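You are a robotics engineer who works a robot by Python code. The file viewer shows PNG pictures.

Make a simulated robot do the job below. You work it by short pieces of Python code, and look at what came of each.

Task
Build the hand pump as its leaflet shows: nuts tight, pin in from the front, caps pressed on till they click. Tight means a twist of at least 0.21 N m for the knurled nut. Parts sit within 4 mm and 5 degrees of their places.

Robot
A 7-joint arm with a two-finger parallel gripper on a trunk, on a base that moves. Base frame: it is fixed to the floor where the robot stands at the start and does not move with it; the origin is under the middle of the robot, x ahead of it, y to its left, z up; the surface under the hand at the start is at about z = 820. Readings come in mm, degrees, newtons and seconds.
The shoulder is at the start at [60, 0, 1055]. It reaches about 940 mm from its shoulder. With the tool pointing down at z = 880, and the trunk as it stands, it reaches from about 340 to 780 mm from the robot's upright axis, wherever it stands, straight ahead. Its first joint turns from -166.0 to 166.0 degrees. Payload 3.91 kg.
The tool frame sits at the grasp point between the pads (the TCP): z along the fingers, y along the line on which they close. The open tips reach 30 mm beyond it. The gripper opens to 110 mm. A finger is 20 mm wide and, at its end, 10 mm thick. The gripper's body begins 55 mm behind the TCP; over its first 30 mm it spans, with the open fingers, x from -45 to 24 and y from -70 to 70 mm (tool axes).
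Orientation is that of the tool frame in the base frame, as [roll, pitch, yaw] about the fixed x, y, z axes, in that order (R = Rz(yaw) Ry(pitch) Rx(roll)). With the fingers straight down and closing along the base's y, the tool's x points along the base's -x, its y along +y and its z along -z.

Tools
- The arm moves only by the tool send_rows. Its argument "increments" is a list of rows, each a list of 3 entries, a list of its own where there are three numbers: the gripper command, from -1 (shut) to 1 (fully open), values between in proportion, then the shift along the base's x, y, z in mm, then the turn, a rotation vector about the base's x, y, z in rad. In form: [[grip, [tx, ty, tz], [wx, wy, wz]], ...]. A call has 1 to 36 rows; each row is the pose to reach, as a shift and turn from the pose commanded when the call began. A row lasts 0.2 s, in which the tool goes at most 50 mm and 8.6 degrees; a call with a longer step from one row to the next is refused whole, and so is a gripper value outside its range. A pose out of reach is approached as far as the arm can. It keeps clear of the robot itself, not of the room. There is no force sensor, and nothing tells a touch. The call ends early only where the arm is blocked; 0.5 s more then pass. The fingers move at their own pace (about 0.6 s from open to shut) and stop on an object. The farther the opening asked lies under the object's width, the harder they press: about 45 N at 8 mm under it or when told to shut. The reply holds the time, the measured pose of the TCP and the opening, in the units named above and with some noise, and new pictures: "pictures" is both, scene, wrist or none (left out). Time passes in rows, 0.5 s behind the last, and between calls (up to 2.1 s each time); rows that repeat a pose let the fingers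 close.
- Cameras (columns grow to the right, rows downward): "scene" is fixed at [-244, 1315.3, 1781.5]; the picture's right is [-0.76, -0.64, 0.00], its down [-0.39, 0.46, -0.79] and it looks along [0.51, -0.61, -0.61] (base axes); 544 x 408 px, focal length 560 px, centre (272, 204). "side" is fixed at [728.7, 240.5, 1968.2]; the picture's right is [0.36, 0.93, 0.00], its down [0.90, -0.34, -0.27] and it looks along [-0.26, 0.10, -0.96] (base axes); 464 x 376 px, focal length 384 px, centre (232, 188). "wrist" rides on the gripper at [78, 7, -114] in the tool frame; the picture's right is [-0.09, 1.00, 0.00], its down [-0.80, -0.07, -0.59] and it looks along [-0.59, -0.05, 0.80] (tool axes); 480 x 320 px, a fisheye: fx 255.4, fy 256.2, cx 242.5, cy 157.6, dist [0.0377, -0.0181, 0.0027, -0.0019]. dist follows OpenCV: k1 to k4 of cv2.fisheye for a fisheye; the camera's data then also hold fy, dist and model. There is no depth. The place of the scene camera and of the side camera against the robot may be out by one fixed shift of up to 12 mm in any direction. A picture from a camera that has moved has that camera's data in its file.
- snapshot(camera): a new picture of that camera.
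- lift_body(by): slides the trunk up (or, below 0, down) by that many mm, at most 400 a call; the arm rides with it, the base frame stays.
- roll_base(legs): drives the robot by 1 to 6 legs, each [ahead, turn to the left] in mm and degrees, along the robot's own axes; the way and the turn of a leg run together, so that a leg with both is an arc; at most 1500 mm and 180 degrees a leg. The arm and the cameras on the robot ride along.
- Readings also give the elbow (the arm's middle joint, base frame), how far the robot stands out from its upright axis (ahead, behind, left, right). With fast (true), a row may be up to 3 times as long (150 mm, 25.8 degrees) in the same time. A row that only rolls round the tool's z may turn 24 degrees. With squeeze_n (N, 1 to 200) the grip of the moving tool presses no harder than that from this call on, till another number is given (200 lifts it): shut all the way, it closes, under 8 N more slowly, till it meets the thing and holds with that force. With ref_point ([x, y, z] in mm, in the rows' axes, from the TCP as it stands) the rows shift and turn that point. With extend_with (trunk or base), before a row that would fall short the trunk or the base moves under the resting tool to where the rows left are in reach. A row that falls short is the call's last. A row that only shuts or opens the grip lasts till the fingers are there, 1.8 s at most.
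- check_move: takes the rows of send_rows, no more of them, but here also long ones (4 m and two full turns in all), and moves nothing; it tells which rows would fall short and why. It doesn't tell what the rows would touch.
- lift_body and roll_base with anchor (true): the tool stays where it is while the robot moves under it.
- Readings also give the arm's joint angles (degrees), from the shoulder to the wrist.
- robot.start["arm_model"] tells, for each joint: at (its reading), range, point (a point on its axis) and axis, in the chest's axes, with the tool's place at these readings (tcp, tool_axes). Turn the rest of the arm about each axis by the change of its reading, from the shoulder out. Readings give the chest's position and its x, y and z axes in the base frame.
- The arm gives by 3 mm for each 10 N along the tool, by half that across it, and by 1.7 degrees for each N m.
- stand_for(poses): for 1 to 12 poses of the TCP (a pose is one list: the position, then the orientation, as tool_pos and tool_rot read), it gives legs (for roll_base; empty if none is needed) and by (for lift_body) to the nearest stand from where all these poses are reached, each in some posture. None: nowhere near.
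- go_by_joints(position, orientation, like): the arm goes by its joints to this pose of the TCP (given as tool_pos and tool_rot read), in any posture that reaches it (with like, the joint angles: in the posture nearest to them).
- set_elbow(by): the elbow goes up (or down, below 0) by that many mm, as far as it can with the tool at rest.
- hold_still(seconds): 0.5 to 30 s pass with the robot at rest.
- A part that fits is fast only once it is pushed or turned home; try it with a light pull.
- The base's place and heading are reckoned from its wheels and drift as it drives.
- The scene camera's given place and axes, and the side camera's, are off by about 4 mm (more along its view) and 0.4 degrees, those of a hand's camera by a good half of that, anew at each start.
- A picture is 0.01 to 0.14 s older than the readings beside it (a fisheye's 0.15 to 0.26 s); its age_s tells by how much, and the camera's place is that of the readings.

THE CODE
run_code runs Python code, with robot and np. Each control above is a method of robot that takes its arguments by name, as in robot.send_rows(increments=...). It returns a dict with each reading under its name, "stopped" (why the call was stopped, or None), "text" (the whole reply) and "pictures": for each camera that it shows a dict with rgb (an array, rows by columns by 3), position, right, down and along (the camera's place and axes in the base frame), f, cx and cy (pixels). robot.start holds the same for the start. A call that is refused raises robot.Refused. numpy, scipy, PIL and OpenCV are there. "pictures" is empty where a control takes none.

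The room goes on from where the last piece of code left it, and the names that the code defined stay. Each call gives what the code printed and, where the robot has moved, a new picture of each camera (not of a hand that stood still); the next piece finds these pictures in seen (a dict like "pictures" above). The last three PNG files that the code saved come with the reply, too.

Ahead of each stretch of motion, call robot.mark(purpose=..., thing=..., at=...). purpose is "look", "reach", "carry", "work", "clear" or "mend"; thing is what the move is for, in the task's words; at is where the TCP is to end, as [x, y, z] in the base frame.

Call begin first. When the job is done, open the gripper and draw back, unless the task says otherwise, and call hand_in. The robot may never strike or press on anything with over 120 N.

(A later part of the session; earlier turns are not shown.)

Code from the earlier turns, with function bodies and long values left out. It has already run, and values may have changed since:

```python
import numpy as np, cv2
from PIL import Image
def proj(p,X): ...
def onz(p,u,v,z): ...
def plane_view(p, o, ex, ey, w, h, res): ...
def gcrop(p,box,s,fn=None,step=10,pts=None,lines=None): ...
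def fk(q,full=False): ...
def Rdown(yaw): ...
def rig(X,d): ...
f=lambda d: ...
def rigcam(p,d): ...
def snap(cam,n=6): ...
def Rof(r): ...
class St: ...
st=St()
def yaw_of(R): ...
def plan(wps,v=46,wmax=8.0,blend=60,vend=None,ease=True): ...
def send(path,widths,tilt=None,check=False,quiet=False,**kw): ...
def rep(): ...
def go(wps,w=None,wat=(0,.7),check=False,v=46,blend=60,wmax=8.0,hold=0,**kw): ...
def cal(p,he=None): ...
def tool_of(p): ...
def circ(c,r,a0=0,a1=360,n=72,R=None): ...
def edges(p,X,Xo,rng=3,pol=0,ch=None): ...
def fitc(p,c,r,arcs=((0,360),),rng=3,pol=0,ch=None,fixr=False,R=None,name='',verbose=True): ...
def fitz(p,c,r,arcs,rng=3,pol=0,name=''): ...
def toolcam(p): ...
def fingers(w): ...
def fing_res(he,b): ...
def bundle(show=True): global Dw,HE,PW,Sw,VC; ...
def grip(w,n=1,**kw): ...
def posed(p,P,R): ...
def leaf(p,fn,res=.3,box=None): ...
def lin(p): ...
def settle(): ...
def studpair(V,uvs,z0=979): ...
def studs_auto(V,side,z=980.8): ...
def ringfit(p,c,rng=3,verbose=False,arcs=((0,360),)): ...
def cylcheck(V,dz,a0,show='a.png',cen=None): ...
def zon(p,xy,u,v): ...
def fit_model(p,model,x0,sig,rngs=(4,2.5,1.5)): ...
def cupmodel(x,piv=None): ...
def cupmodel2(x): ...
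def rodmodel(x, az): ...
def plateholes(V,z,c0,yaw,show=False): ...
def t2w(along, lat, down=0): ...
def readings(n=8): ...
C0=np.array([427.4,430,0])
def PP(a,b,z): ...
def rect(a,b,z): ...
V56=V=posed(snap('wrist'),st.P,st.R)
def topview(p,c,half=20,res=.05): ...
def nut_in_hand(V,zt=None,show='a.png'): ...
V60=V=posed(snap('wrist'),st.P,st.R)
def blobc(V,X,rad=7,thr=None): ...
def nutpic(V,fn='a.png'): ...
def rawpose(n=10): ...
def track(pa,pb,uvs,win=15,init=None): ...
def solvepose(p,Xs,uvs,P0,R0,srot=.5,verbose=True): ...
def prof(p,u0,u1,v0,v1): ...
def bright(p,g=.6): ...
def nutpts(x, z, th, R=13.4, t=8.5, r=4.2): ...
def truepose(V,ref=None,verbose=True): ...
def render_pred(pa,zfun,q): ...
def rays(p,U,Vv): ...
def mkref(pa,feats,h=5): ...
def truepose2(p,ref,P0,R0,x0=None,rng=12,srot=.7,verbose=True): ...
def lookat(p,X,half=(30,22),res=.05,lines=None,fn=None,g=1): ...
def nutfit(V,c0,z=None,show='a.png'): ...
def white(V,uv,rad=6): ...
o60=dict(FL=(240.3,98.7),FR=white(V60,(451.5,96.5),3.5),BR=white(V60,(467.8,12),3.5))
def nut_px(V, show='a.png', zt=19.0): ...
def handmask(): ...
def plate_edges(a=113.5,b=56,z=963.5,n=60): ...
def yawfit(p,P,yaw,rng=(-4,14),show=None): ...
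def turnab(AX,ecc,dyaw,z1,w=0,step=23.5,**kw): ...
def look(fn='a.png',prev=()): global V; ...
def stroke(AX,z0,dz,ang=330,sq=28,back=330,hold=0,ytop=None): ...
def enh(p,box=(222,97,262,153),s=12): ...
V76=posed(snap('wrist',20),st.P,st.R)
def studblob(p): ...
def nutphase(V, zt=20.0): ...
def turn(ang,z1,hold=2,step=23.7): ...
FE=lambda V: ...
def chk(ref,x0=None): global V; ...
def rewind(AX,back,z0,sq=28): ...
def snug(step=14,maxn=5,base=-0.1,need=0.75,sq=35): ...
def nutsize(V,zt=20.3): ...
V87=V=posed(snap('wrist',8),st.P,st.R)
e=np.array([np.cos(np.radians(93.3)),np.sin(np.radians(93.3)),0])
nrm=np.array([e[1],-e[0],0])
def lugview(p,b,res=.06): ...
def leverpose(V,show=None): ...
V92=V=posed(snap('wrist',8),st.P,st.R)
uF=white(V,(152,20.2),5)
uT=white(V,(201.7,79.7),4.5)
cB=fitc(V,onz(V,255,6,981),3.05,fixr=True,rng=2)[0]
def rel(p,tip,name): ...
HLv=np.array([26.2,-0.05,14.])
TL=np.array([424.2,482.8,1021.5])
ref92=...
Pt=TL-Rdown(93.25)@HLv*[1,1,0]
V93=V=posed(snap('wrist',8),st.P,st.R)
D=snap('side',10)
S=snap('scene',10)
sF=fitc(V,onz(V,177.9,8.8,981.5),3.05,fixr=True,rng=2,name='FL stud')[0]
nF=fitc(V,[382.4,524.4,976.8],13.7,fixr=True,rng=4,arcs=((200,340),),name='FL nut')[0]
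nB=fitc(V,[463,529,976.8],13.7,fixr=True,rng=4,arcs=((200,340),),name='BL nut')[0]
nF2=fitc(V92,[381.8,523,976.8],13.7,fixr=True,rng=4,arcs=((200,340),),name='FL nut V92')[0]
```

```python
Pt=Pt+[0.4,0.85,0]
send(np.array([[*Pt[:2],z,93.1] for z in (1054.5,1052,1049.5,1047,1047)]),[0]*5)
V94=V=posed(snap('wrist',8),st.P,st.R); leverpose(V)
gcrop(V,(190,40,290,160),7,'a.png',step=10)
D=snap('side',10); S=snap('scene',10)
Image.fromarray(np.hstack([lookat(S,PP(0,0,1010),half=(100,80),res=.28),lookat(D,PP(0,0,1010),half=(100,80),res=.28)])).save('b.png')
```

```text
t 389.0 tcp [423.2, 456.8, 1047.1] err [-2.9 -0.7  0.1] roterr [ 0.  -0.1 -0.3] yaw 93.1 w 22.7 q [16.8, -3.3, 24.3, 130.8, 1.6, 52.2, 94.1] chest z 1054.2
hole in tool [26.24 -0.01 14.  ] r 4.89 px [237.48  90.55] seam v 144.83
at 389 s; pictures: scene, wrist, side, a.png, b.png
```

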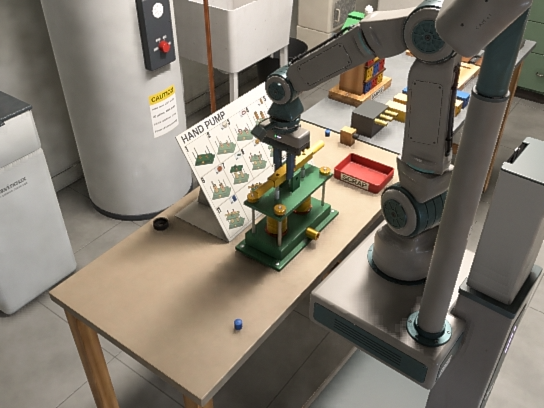

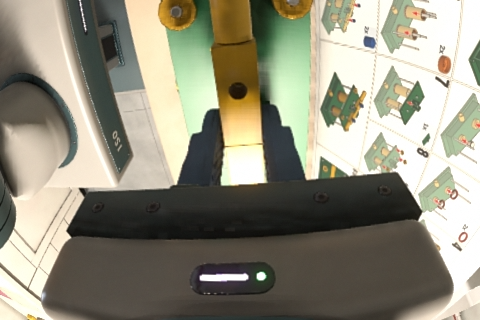

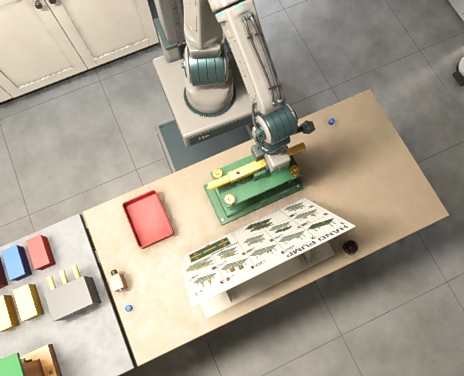

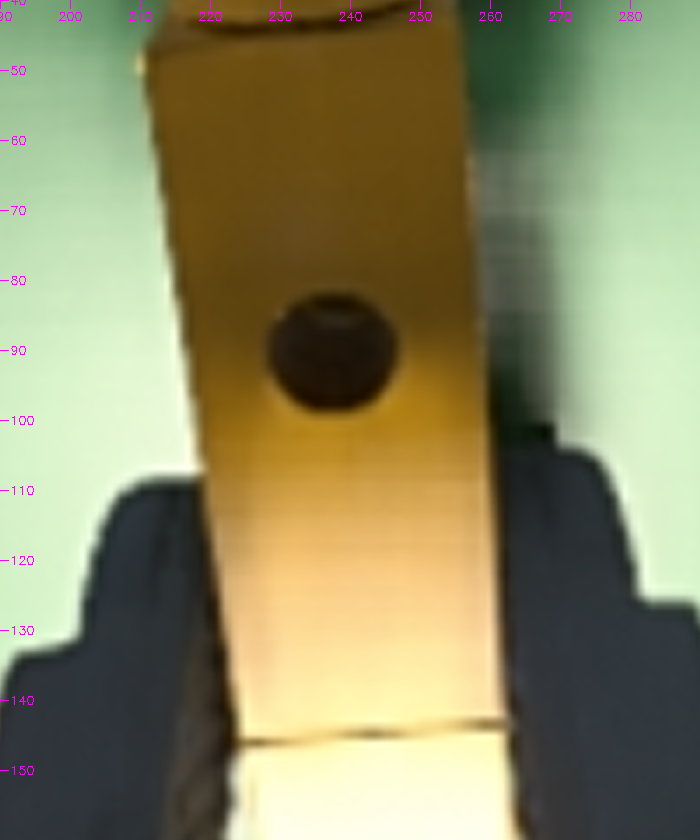

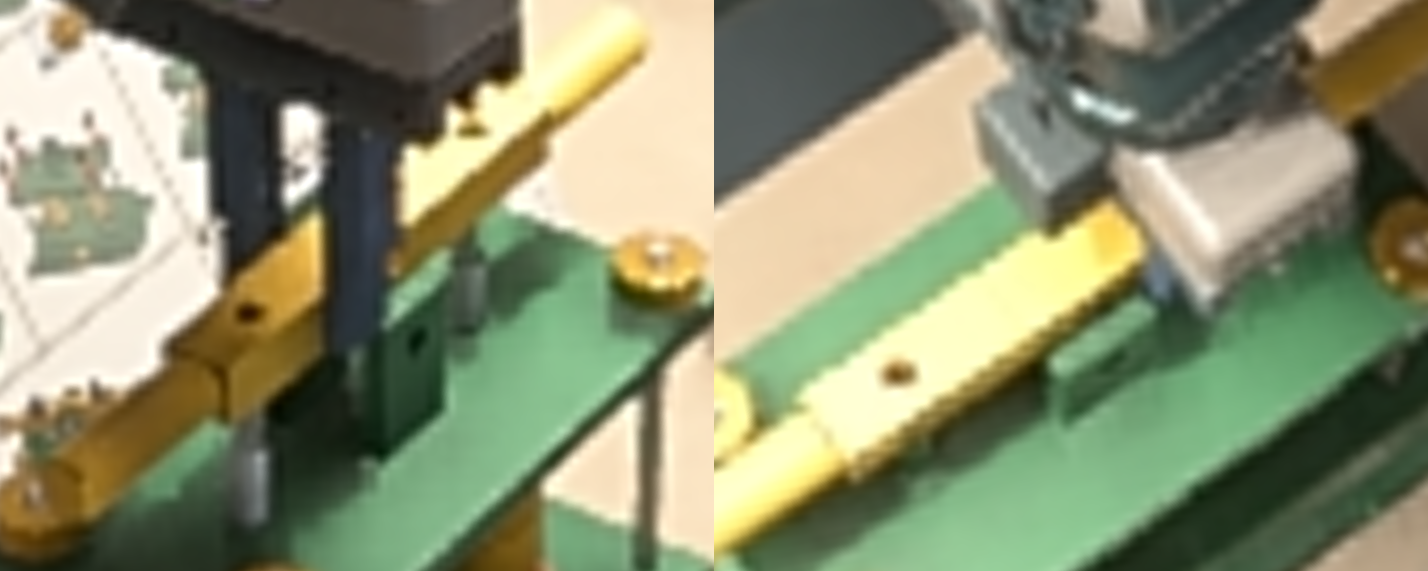

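```python
o=send(np.array([[*Pt[:2],z,93.1] for z in (1044,1041,1038,1035)]),[0]*4)
V=posed(snap('wrist',8),st.P,st.R); t=leverpose(V)
err=np.array(o['tool_pos'])-st.P
if err[2]<2.5 and abs(t[0]-26.2)<.4:
    o=send(np.array([[*Pt[:2],z,93.1] for z in (1030,1025,1021,1019,1018,1018)]),[0]*6)
V95=V=posed(snap('wrist',8),st.P,st.R); leverpose(V)
gcrop(V,(190,40,290,160),7,'a.png',step=10)
D=snap('side',10); S=snap('scene',10)
Image.fromarray(np.hstack([lookat(S,PP(0,0,1000),half=(100,80),res=.28),lookat(D,PP(0,0,1000),half=(100,80),res=.28)])).save('b.png')
```

```text
t 389.9 tcp [423.3, 457.0, 1046.8] err [-2.8 -0.5 11.8] roterr [-0.5 -0.1 -0.4] yaw 93.1 w 22.7 q [16.6, -3.0, 24.6, 130.6, 0.8, 52.1, 95.1] chest z 1054.6
hole in tool [26.23 -0.01 14.  ] r 4.89 px [237.49  90.57] seam v 144.84
hole in tool [26.24 -0.01 14.  ] r 4.89 px [237.49  90.56] seam v 144.85
at 390 s; pictures: scene, wrist, side, a.png, b.png
```

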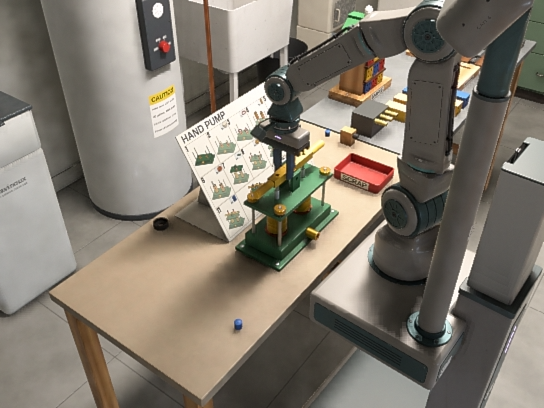

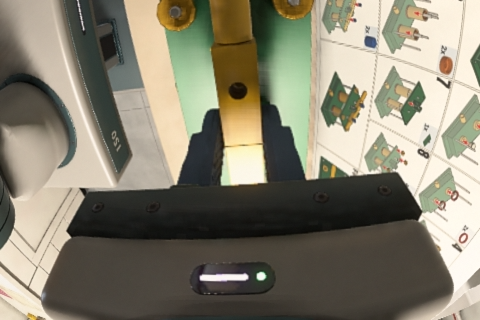

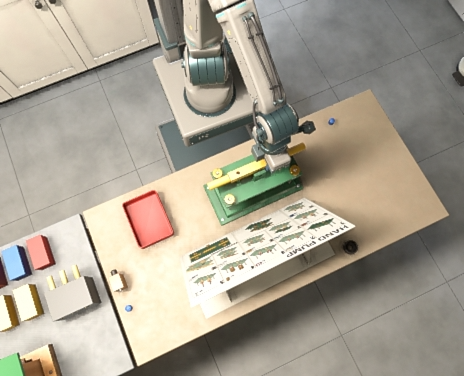

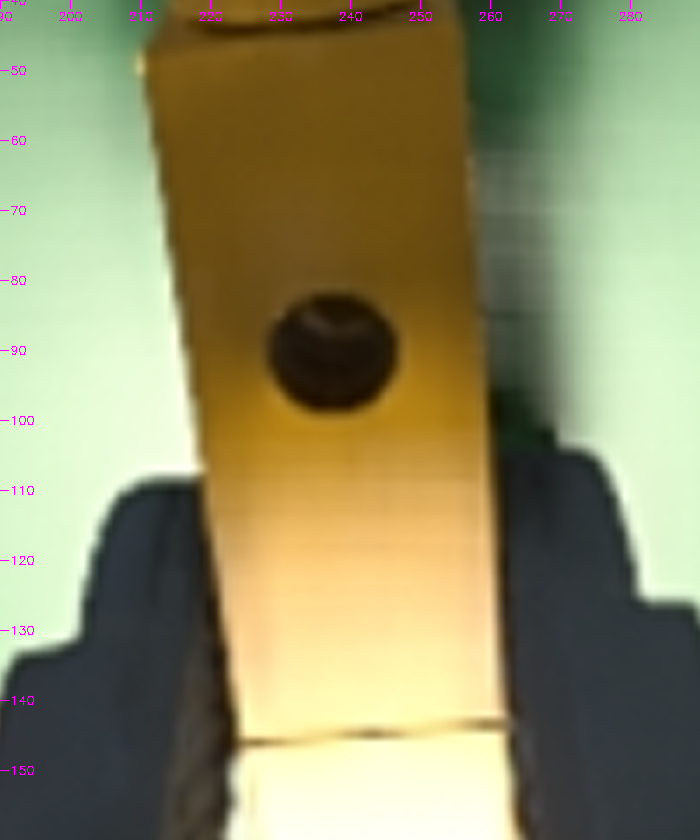

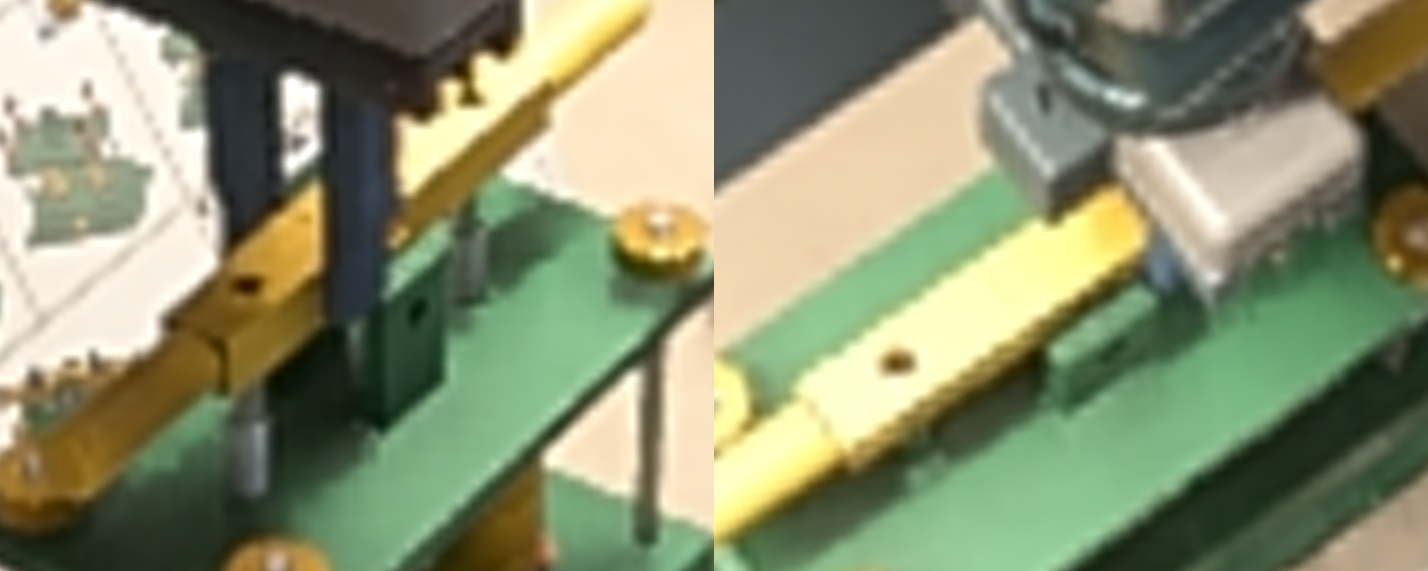

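```python
Vs=posed(snap('wrist',24),st.P+[0,0,11.8],st.R)
def enh2(p,box,s,lines=None,g=1):
    im=gcrop(p,box,s,None,step=0).astype(float); h,w=im.shape[:2]; c=im[int(h*.35):int(h*.65),int(w*.35):int(w*.65)]
    lo=c.min((0,1)); hi=c.max((0,1)); im=(np.clip((im-lo)/(hi-lo),0,1)**g*230+10).astype(np.uint8).copy()
    for L in lines or []: cv2.polylines(im,[np.int32((proj(p,np.array(L))-box[:2])*s*16)],False,(0,255,255),1,cv2.LINE_AA,4)
    return im
hc=st.P+[0,0,11.8]+st.R@HLv; tipc=hc*[1,1,0]+[0,0,1020.5]
a=enh2(Vs,(222,75,252,105),22); b=enh2(Vs,(222,75,252,105),22,lines=[circ(hc,4.85,0,360,40),circ(hc-[0,0,18],4.85,0,360,40),circ(tipc,2.3,0,360,40),circ(tipc-[0,0,5],4,0,360,40)])
Image.fromarray(np.hstack([a,b])).save('a.png')
S=snap('scene',24); P_=st.P+[0,0,11.8]
def lv(a,b,z): return P_+st.R@np.array([a-28.8,b,0])+[0,0,z]
L=[[lv(80,-11.5,-14),lv(-80,-11.5,-14),lv(-80,-11.5,-32),lv(80,-11.5,-32),lv(80,-11.5,-14)],[PP(a,b,1009.7) for a,b in((16,-13),(16,-20),(-16,-20),(-16,-13),(16,-13))]]
Image.fromarray(np.vstack([lookat(S,PP(0,0,1005),half=(75,55),res=.13),lookat(S,PP(0,0,1005),half=(75,55),res=.13,lines=L)])).save('b.png')
im=lookat(V87,PP(55,0,1005),half=(15,25),res=.05); im2=lookat(V76,PP(55,0,1005),half=(15,25),res=.05)
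Image.fromarray(np.hstack([lookat(V87,PP(-55,0,1005),half=(15,25),res=.06),lookat(V60,PP(-55,0,1005),half=(15,25),res=.06)])).save('c.png')
```

```text
at 390 s; pictures: a.png, b.png, c.png
```

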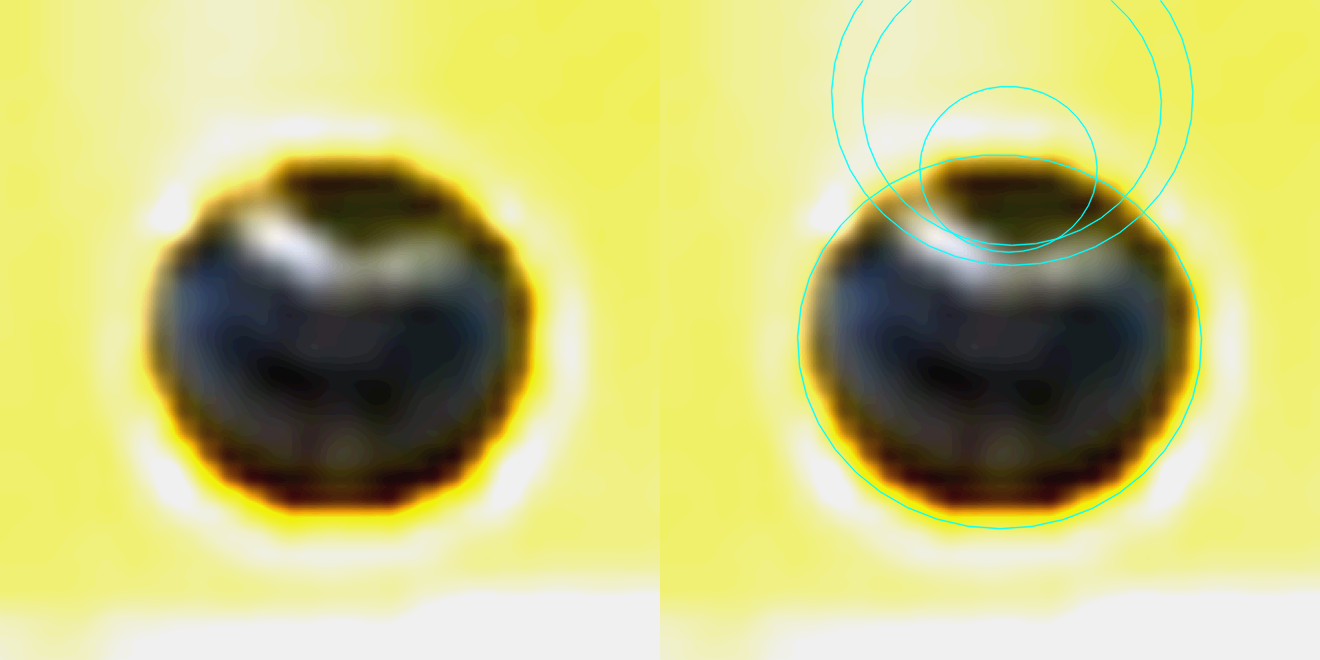

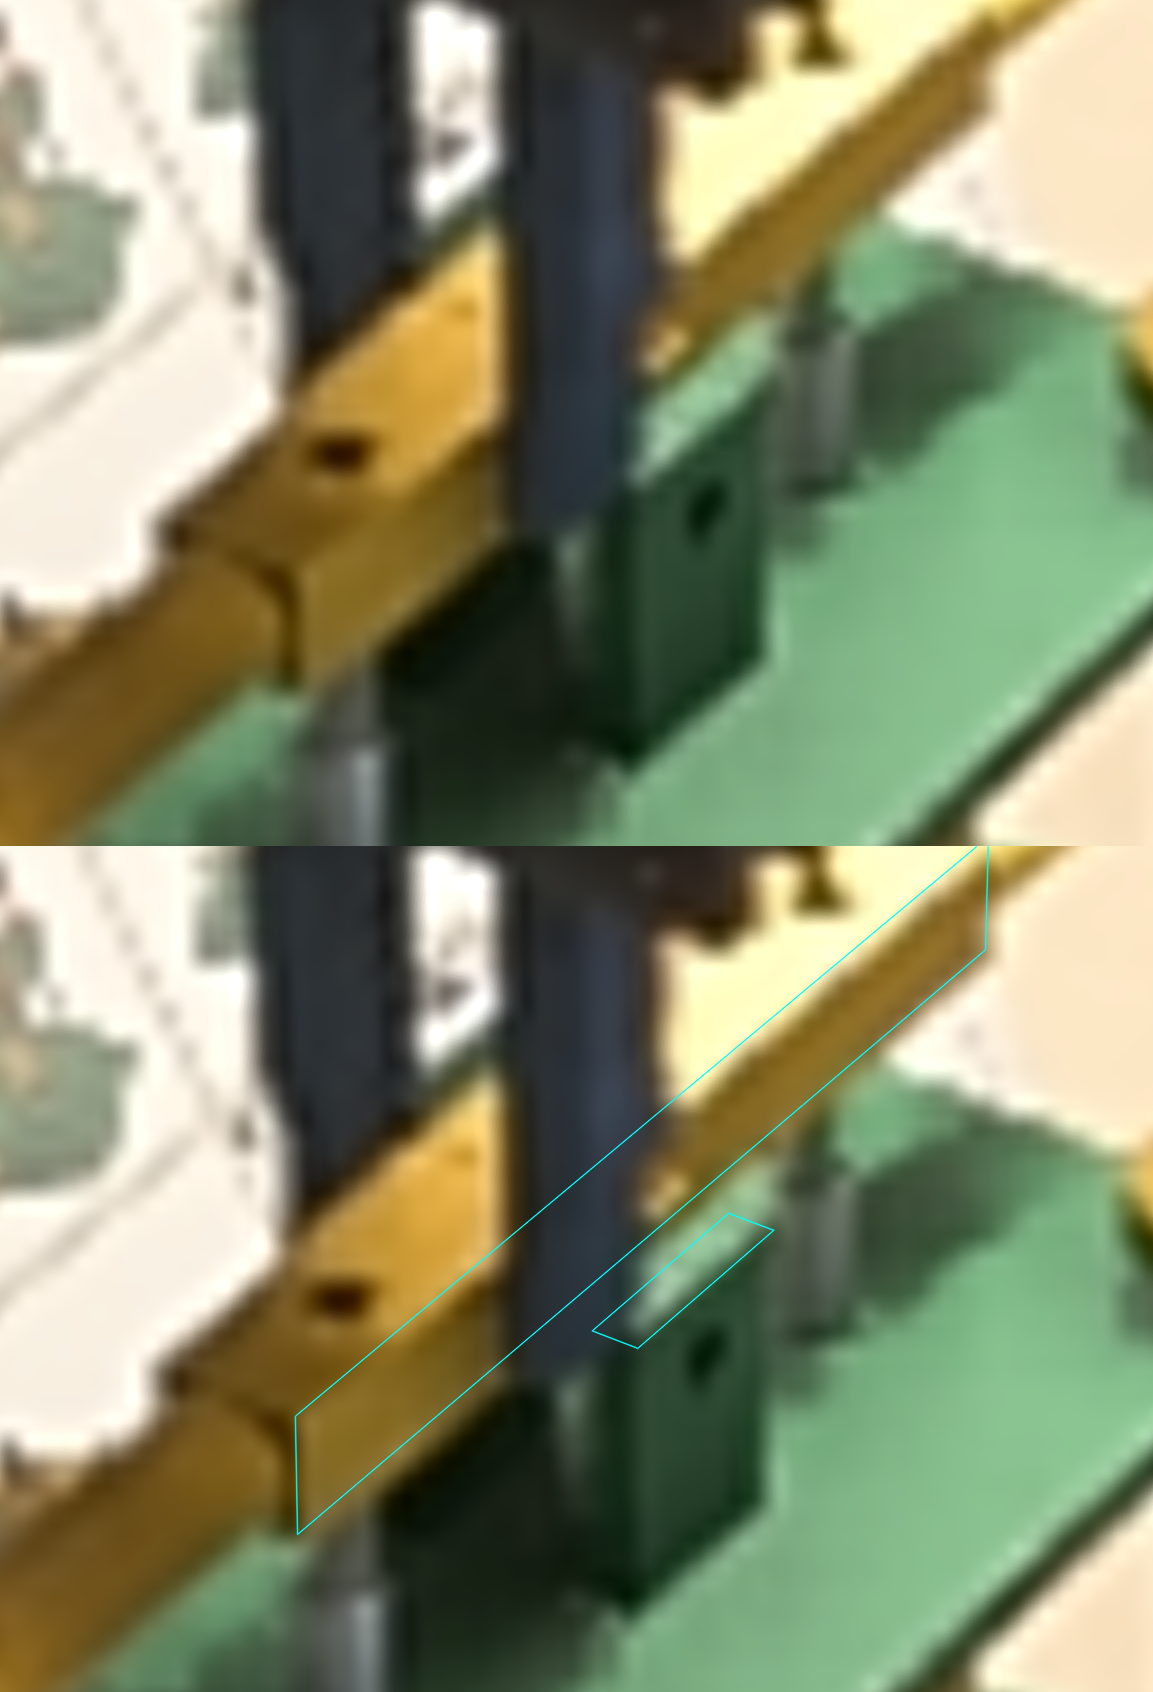

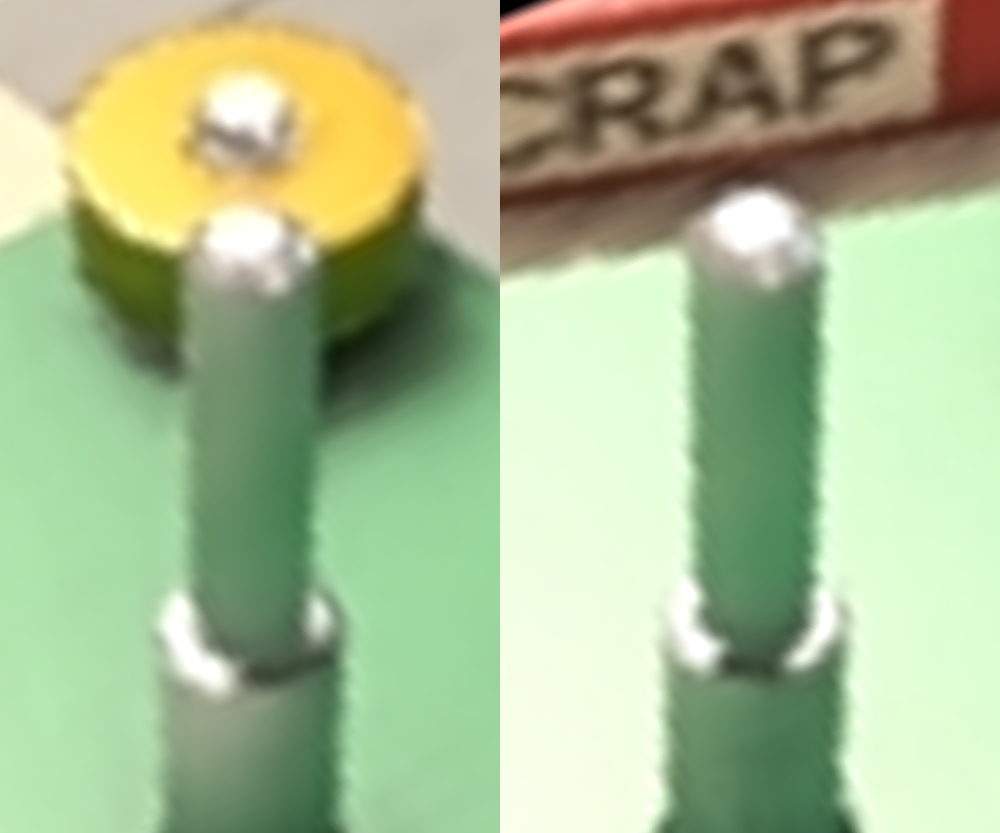

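```python
Pr=st.P+[0,0,10.5]
for nm,p,P_ in (('V93',V93,np.array([425.74,456.64,1057])),('V94',V94,np.array([*Pt[:2],1047])),('now',Vs,Pr)):
    q=posed(p,P_,Rdown(93.1))
    nF=fitc(q,[382.4,524.4,976.8],13.7,fixr=True,rng=4,arcs=((200,340),),verbose=False)[0]; nB=fitc(q,[463,529,976.8],13.7,fixr=True,rng=4,arcs=((200,340),),verbose=False)[0]
    print(nm,'nuts in tool',(Rdown(93.1).T@(nF-P_)).round(2),(Rdown(93.1).T@(nB-P_)).round(2),'mid lat',(Rdown(93.1).T@((nF+nB)/2-P_)).round(2))
q=posed(Vs,Pr,st.R)
im=plane_view(bright(q,.7),Pr*[1,1,0]+[0,0,962.6]+st.R@np.array([50,-65,0]),st.R[:,1],-st.R[:,0],130,90,.1).copy()
for b in range(-60,65,10): cv2.putText(im,str(b),(int((b+65)/.1)-8,24),0,.5,(255,0,255),1); cv2.line(im,(int((b+65)/.1),0),(int((b+65)/.1),900),(255,0,255))
for a in range(-30,50,10): cv2.putText(im,str(a),(12,int((50-a)/.1)+4),0,.5,(255,0,255),1); cv2.line(im,(0,int((50-a)/.1)),(10,int((50-a)/.1)),(255,0,255))
Image.fromarray(im).save('a.png')
im=plane_view(V56,PP(30,-30,1010.8),nrm,-e,60,60,.07).copy()
for b in range(-25,30,5): cv2.putText(im,str(b),(int((b+30)/.07)-8,24),0,.5,(255,0,255),1); cv2.line(im,(int((b+30)/.07),0),(int((b+30)/.07),10),(255,0,255))
Image.fromarray(im).save('b.png')
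```

```text
V93 nuts in tool [ 70.12 -39.62  80.2 ] [69.77 40.99 80.2 ] mid lat [69.95  0.68 80.2 ]
V94 nuts in tool [ 68.93 -39.58  70.2 ] [69.32 40.23 70.2 ] mid lat [69.13  0.32 70.2 ]
now nuts in tool [ 68.87 -39.86  68.7 ] [69.32 40.35 68.7 ] mid lat [69.09  0.25 68.7 ]
at 390 s; pictures: a.png, b.png
```

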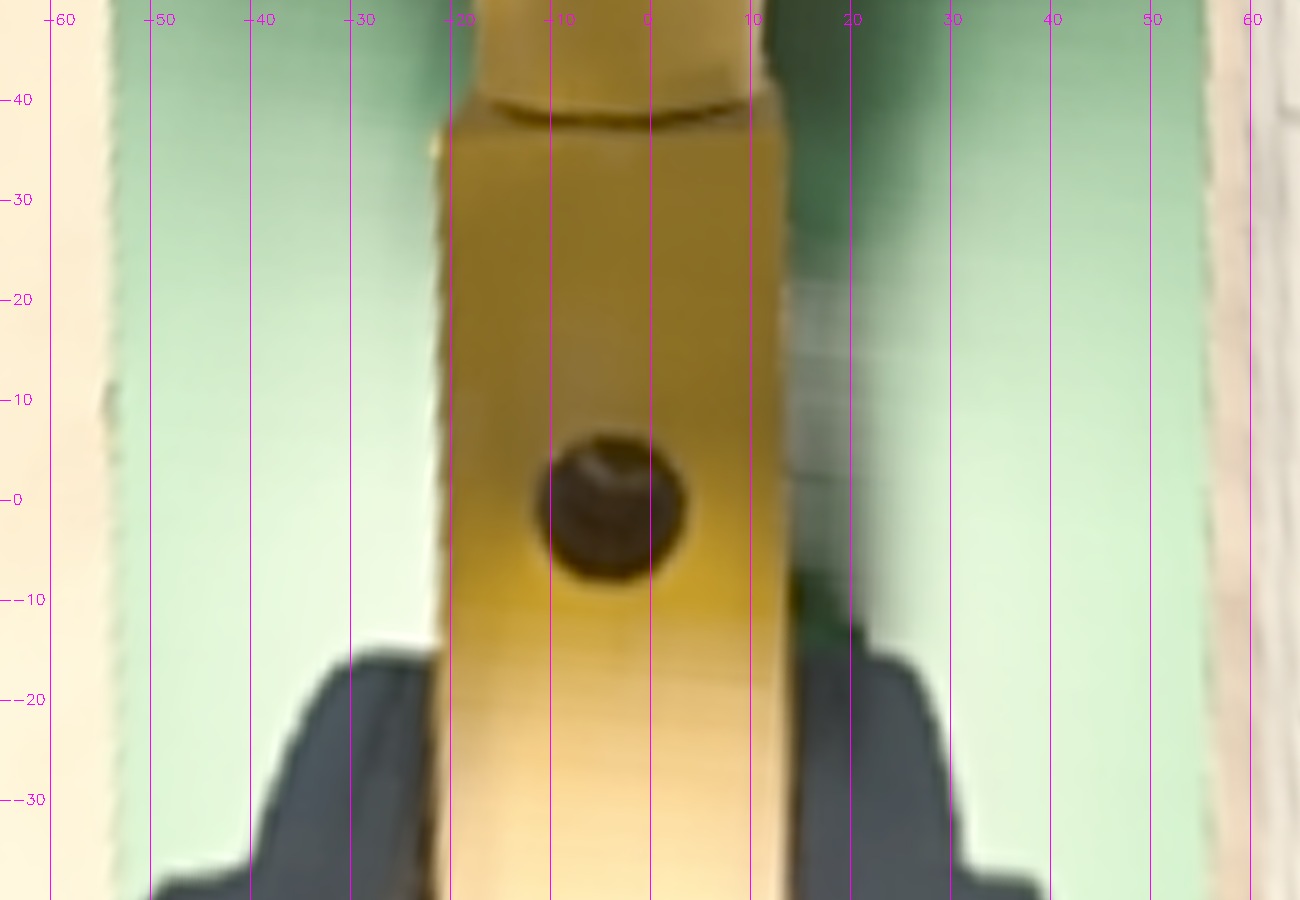

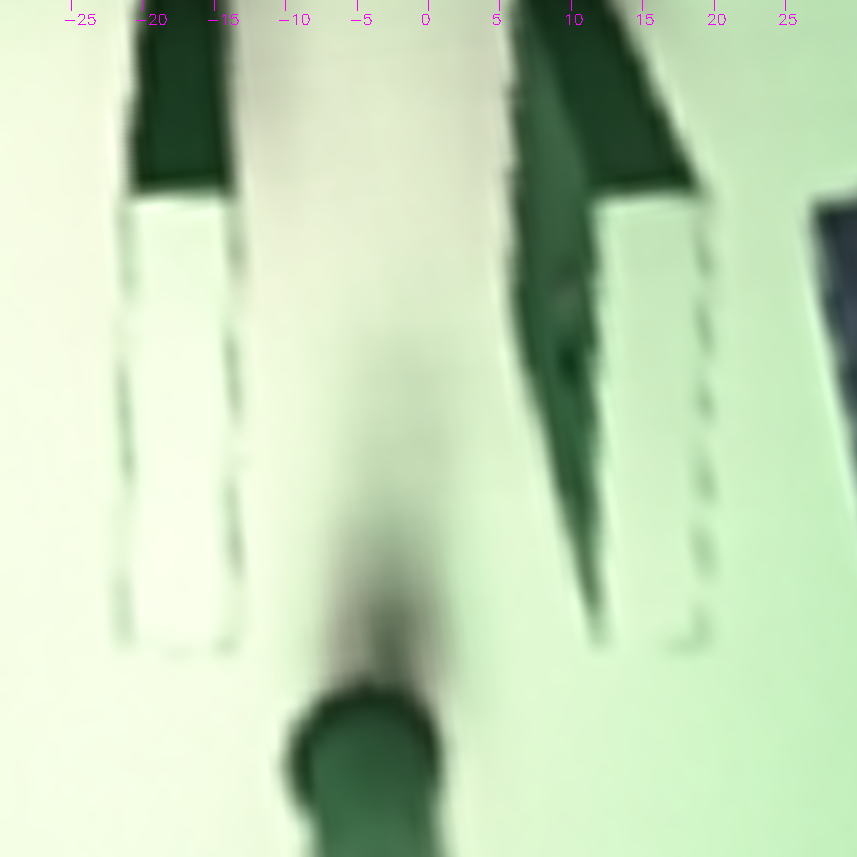

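```python
robot.mark(purpose='mend',thing='lever',at=[427.2,457.6,1040])
Pt=Pt+[1.15,0.07,0]
o=send(np.array([[Pt[0]-1.15,Pt[1],1043,93.1],[Pt[0]-.6,Pt[1],1047,93.1],[*Pt[:2],1047,93.1],[*Pt[:2],1045,93.1],[*Pt[:2],1043,93.1],[*Pt[:2],1041,93.1]]),[0]*6)
V=posed(snap('wrist',8),st.P,st.R); t=leverpose(V)
S=snap('scene',10); lookat(S,PP(0,0,1005),half=(75,55),res=.16,fn='b.png');
```

```text
t 391.4 tcp [425.5, 457.3, 1041.6] err [-1.8 -0.3  0.6] roterr [-0.   0.  -0.3] yaw 93.1 w 22.7 q [16.6, -2.7, 24.3, 131.2, 1.4, 51.1, 94.5] chest z 1054.8
hole in tool [26.22 -0.   14.  ] r 4.88 px [237.49  90.59] seam v 144.83
at 391 s; pictures: scene, wrist, side, b.png
```

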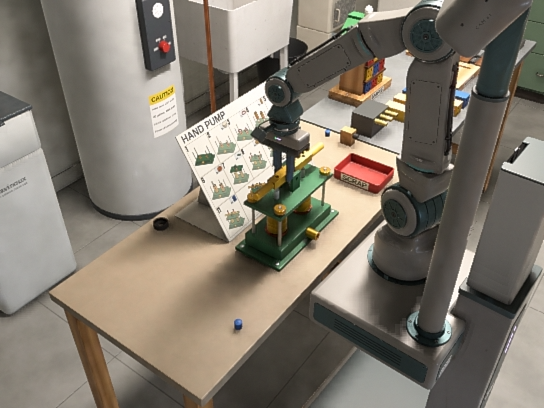

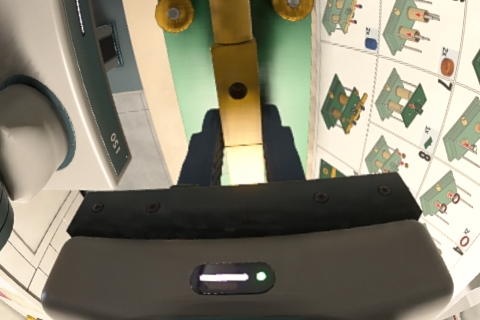

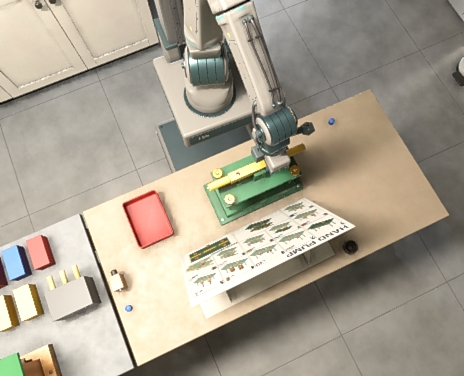

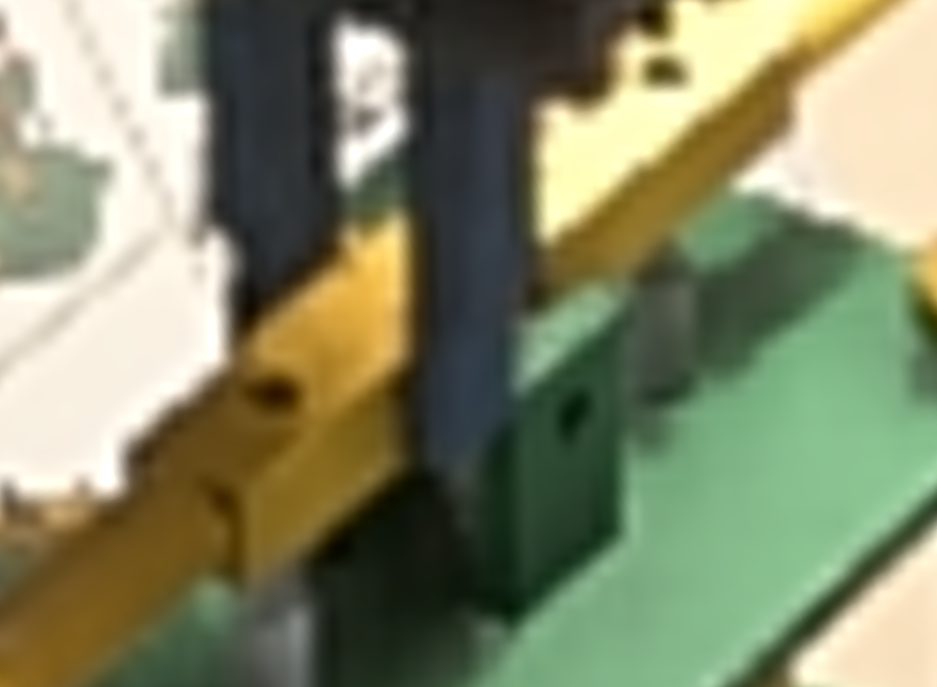

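```python
robot.mark(purpose='carry',thing='lever',at=[*Pt[:2],1023.5])
o=send(np.array([[*Pt[:2],z,93.1] for z in (1037,1032,1028,1025,1023,1022,1022)]),[0]*7)
V96=V=posed(snap('wrist',8),st.P,st.R); t=leverpose(V)
gcrop(V,(190,40,290,160),7,'a.png',step=10)
S=snap('scene',16); lookat(S,PP(0,0,1000),half=(90,65),res=.16,fn='b.png');
```

```text
t 392.9 tcp [425.8, 456.2, 1024.9] err [-1.5 -1.4  2.9] roterr [-0.3 -0.1 -0.4] yaw 93.1 w 22.7 q [16.3, -0.5, 24.6, 132.6, -0.1, 47.8, 96.0] chest z 1054.9
hole in tool [26.27 -0.05 14.  ] r 4.97 px [237.4   90.51] seam v 144.83
at 393 s; pictures: scene, wrist, side, a.png, b.png
```

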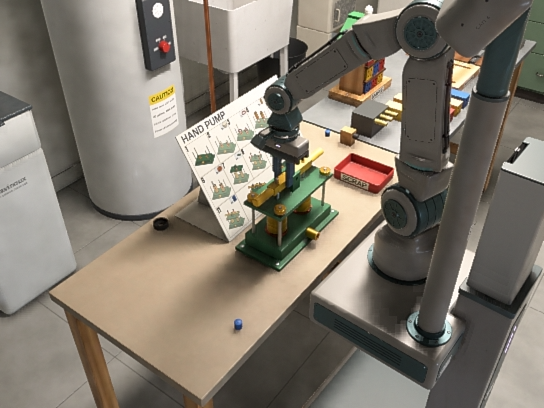

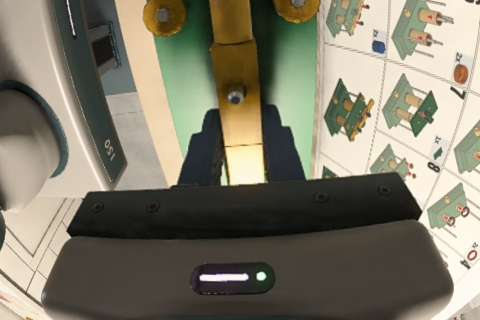

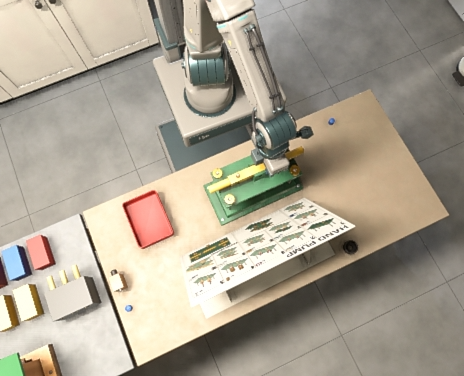

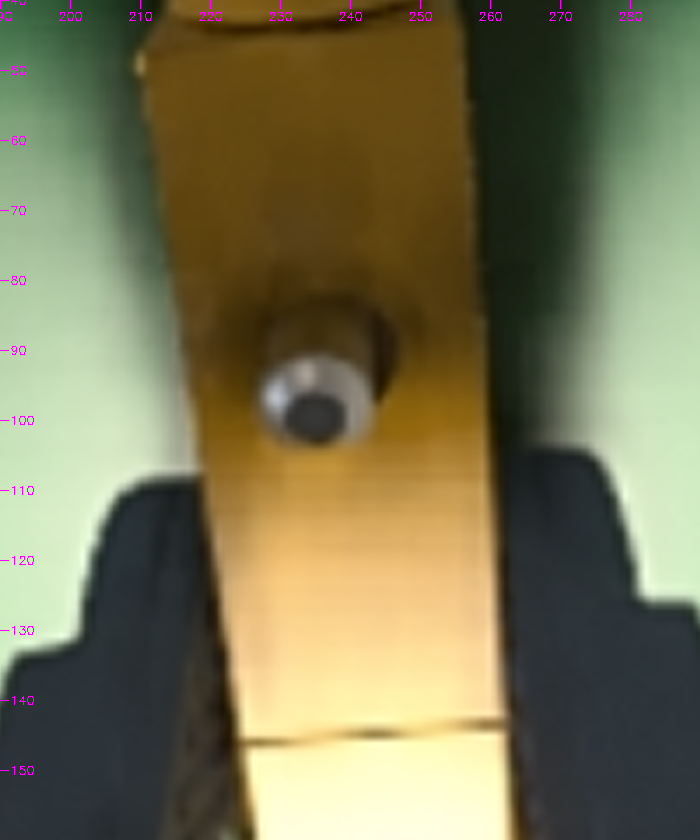

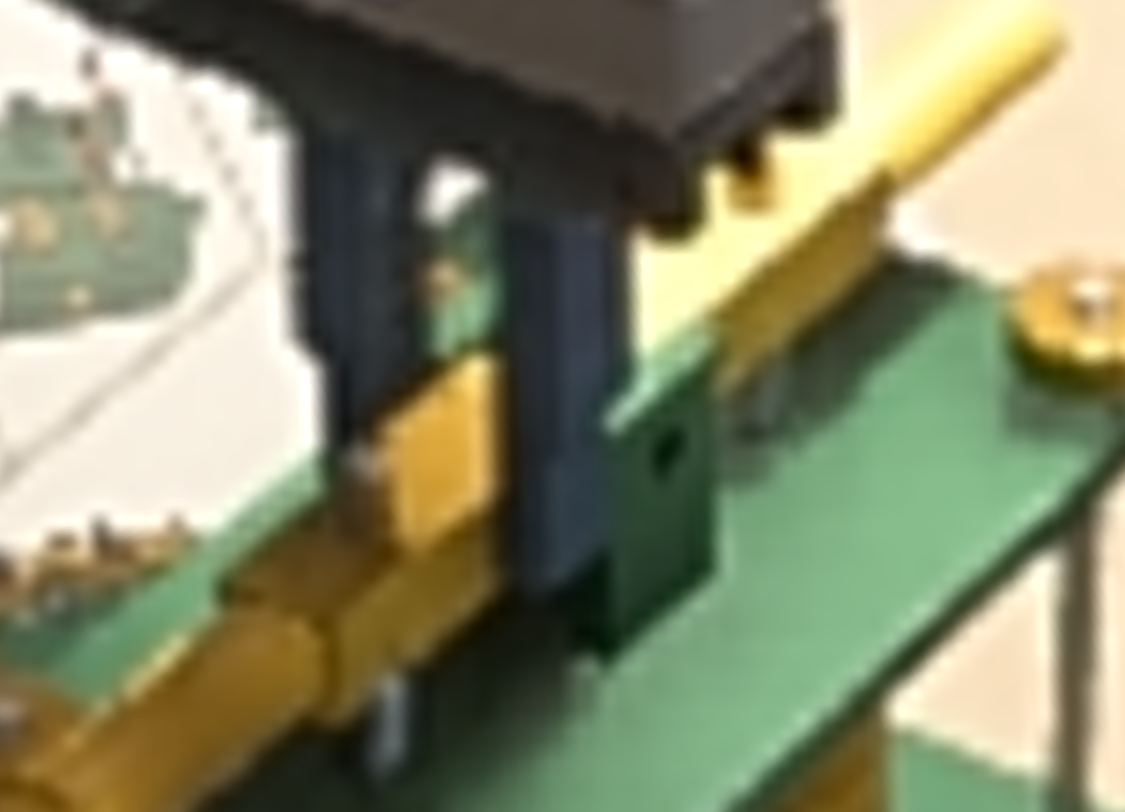

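```python
robot.mark(purpose='clear',thing='lever',at=[428,440,1075])
P=Pt[:2]
o=send(np.array([[*P,1024,93.1],[*P,1024.5,93.1],[*P,1024.5,93.1],[*P,1040,93.1],[P[0]+1,P[1]-4,1062,93.1],[428,440,1075,93.1],[428,440,1075,93.1],[428,440,1075,93.1]]),[0,38,38,38,38,38,38,38])
V97=V=posed(snap('wrist',8),st.P,st.R)
gcrop(V,(140,0,340,200),5,'a.png',step=20)
S=snap('scene',16); lookat(S,PP(0,0,1000),half=(90,65),res=.16,fn='b.png');
for yw in (3.3,183.3):
    print('--- yaw',yw)
    go([((500,85,1040),None),((518,-41,877),yw),((455,-45,877),yw),((400,100,1020),yw),((335,424,1019),yw),((396,428,1019),yw)],check=True,v=120,wmax=20)
```

```text
t 394.9 tcp [426.9, 439.0, 1074.7] err [-1.1 -1.  -0.3] roterr [-0.2 -0.1 -0.4] yaw 93.1 w 37.7 q [17.9, -5.8, 21.5, 127.9, 2.2, 57.5, 90.1] chest z 1054.8
--- yaw 3.3
every row is in reach
--- yaw 183.3
every row is in reach
at 395 s; pictures: scene, wrist, side, a.png, b.png
```

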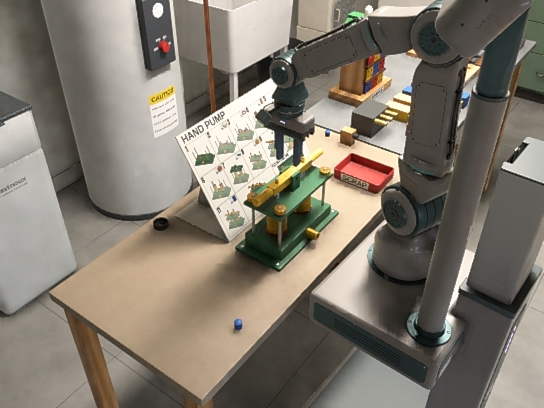

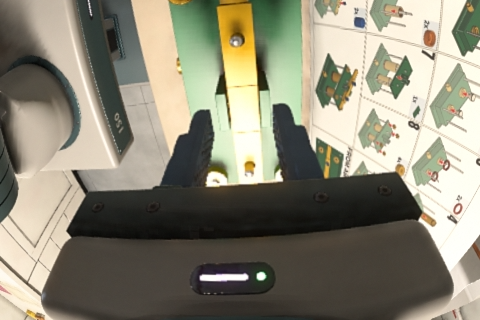

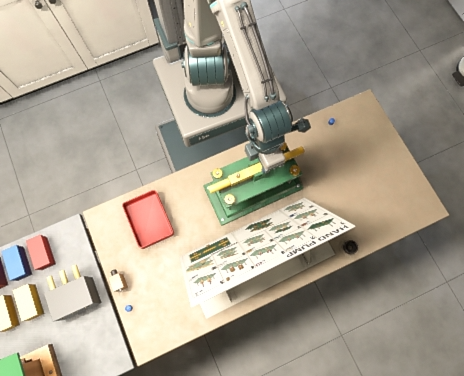

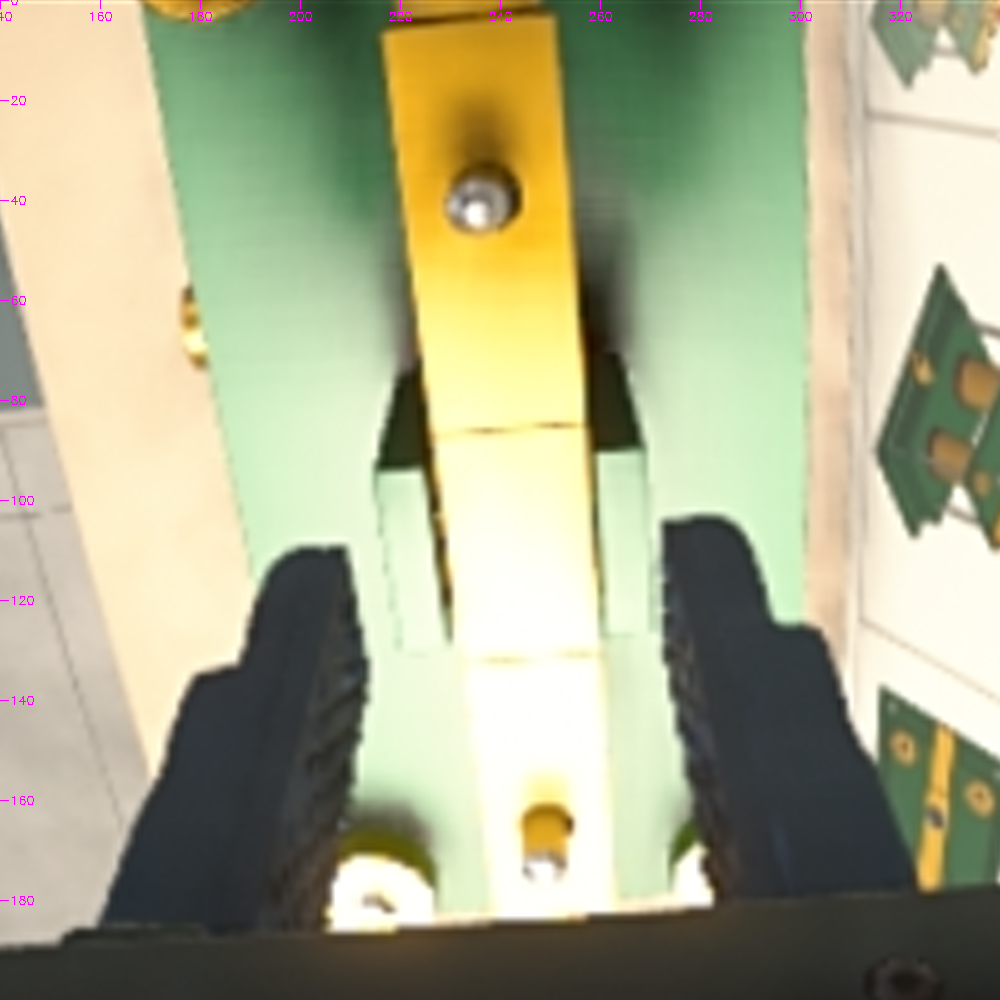

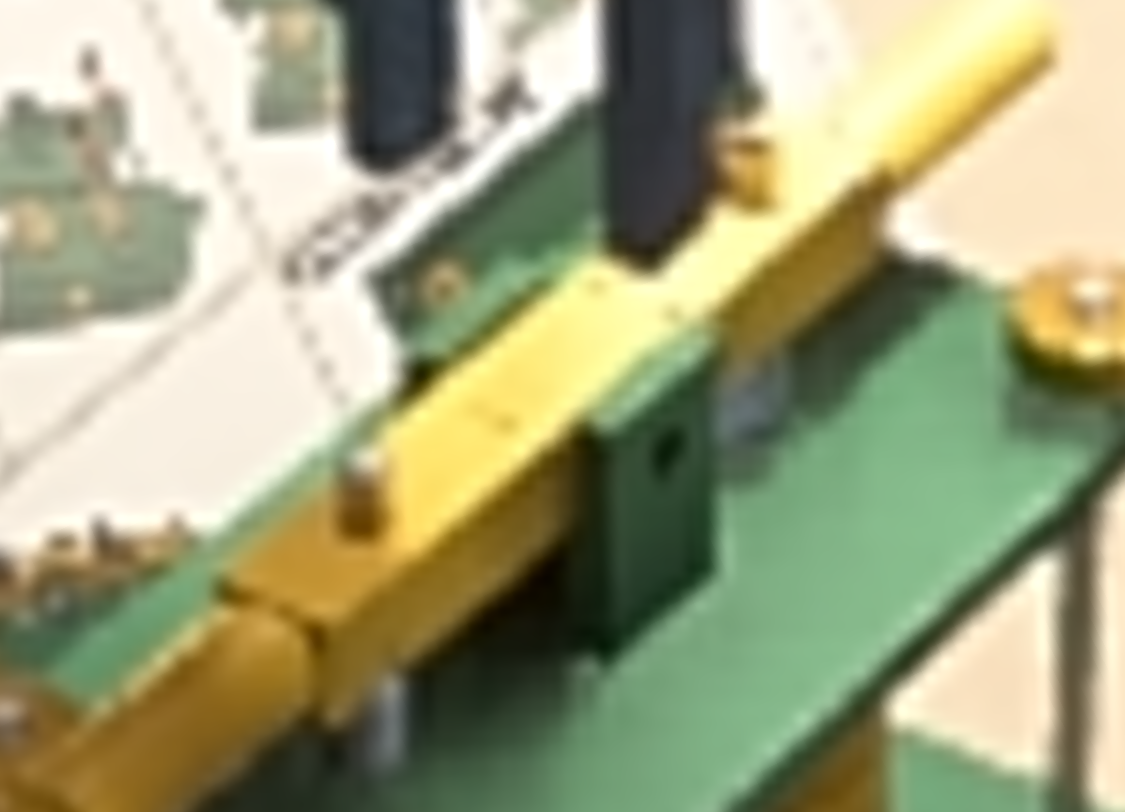

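```python
def ab(X): return (round(float((X-C0)@e),2),round(float((X-C0)@nrm),2))
for zl in (1010.3,):
    print('lug near',[ab(onz(V97,*uv,zl)) for uv in((215,94),(224,93.3),(259,90.3),(268,89.6))],'far',[ab(onz(V97,*uv,zl)) for uv in((220,130.5),(229,129.8),(261.5,127),(269.5,126.3))])
    print('seams',[ab(onz(V97,*uv,zl-4)) for uv in((226,87),(256.5,84.8),(233,132),(259.5,130.6))])
    print('tips',ab(onz(V97,235.3,42,1021)),ab(onz(V97,248.6,173.5,1021)))
robot.mark(purpose='reach',thing='pin',at=[518,-41,877])
wps=[((445,330,1078),80),((500,85,1020),32),((516,-41,960),6),((516,-41,915),3.3)]
o=go(wps,w=34,hold=3,blend=[60,70,30],wmax=8.3)
V98=V=posed(snap('wrist',10),st.P,st.R)
gcrop(V,(170,0,320,150),7,'a.png',step=10)
```

```text
lug near [(15.12, -18.67), (14.98, -11.9), (15.02, 14.17), (15.06, 20.85)] far [(-16.7, -19.23), (-16.74, -11.9), (-16.48, 14.33), (-16.37, 20.77)]
seams [(18.32, -10.23), (18.0, 12.7), (-21.46, -9.31), (-22.07, 12.64)]
tips (54.45, 0.9) (-54.83, 0.82)
t 398.5 tcp [515.7, -42.8, 916.1] err [-0.3 -1.8  1.1] roterr [-0.   0.3 -0.2] yaw 3.3 w 33.4 q [44.0, 46.1, -7.1, 79.3, 6.0, 55.1, 125.1] chest z 1054.8
at 399 s; pictures: scene, wrist, side, a.png
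```

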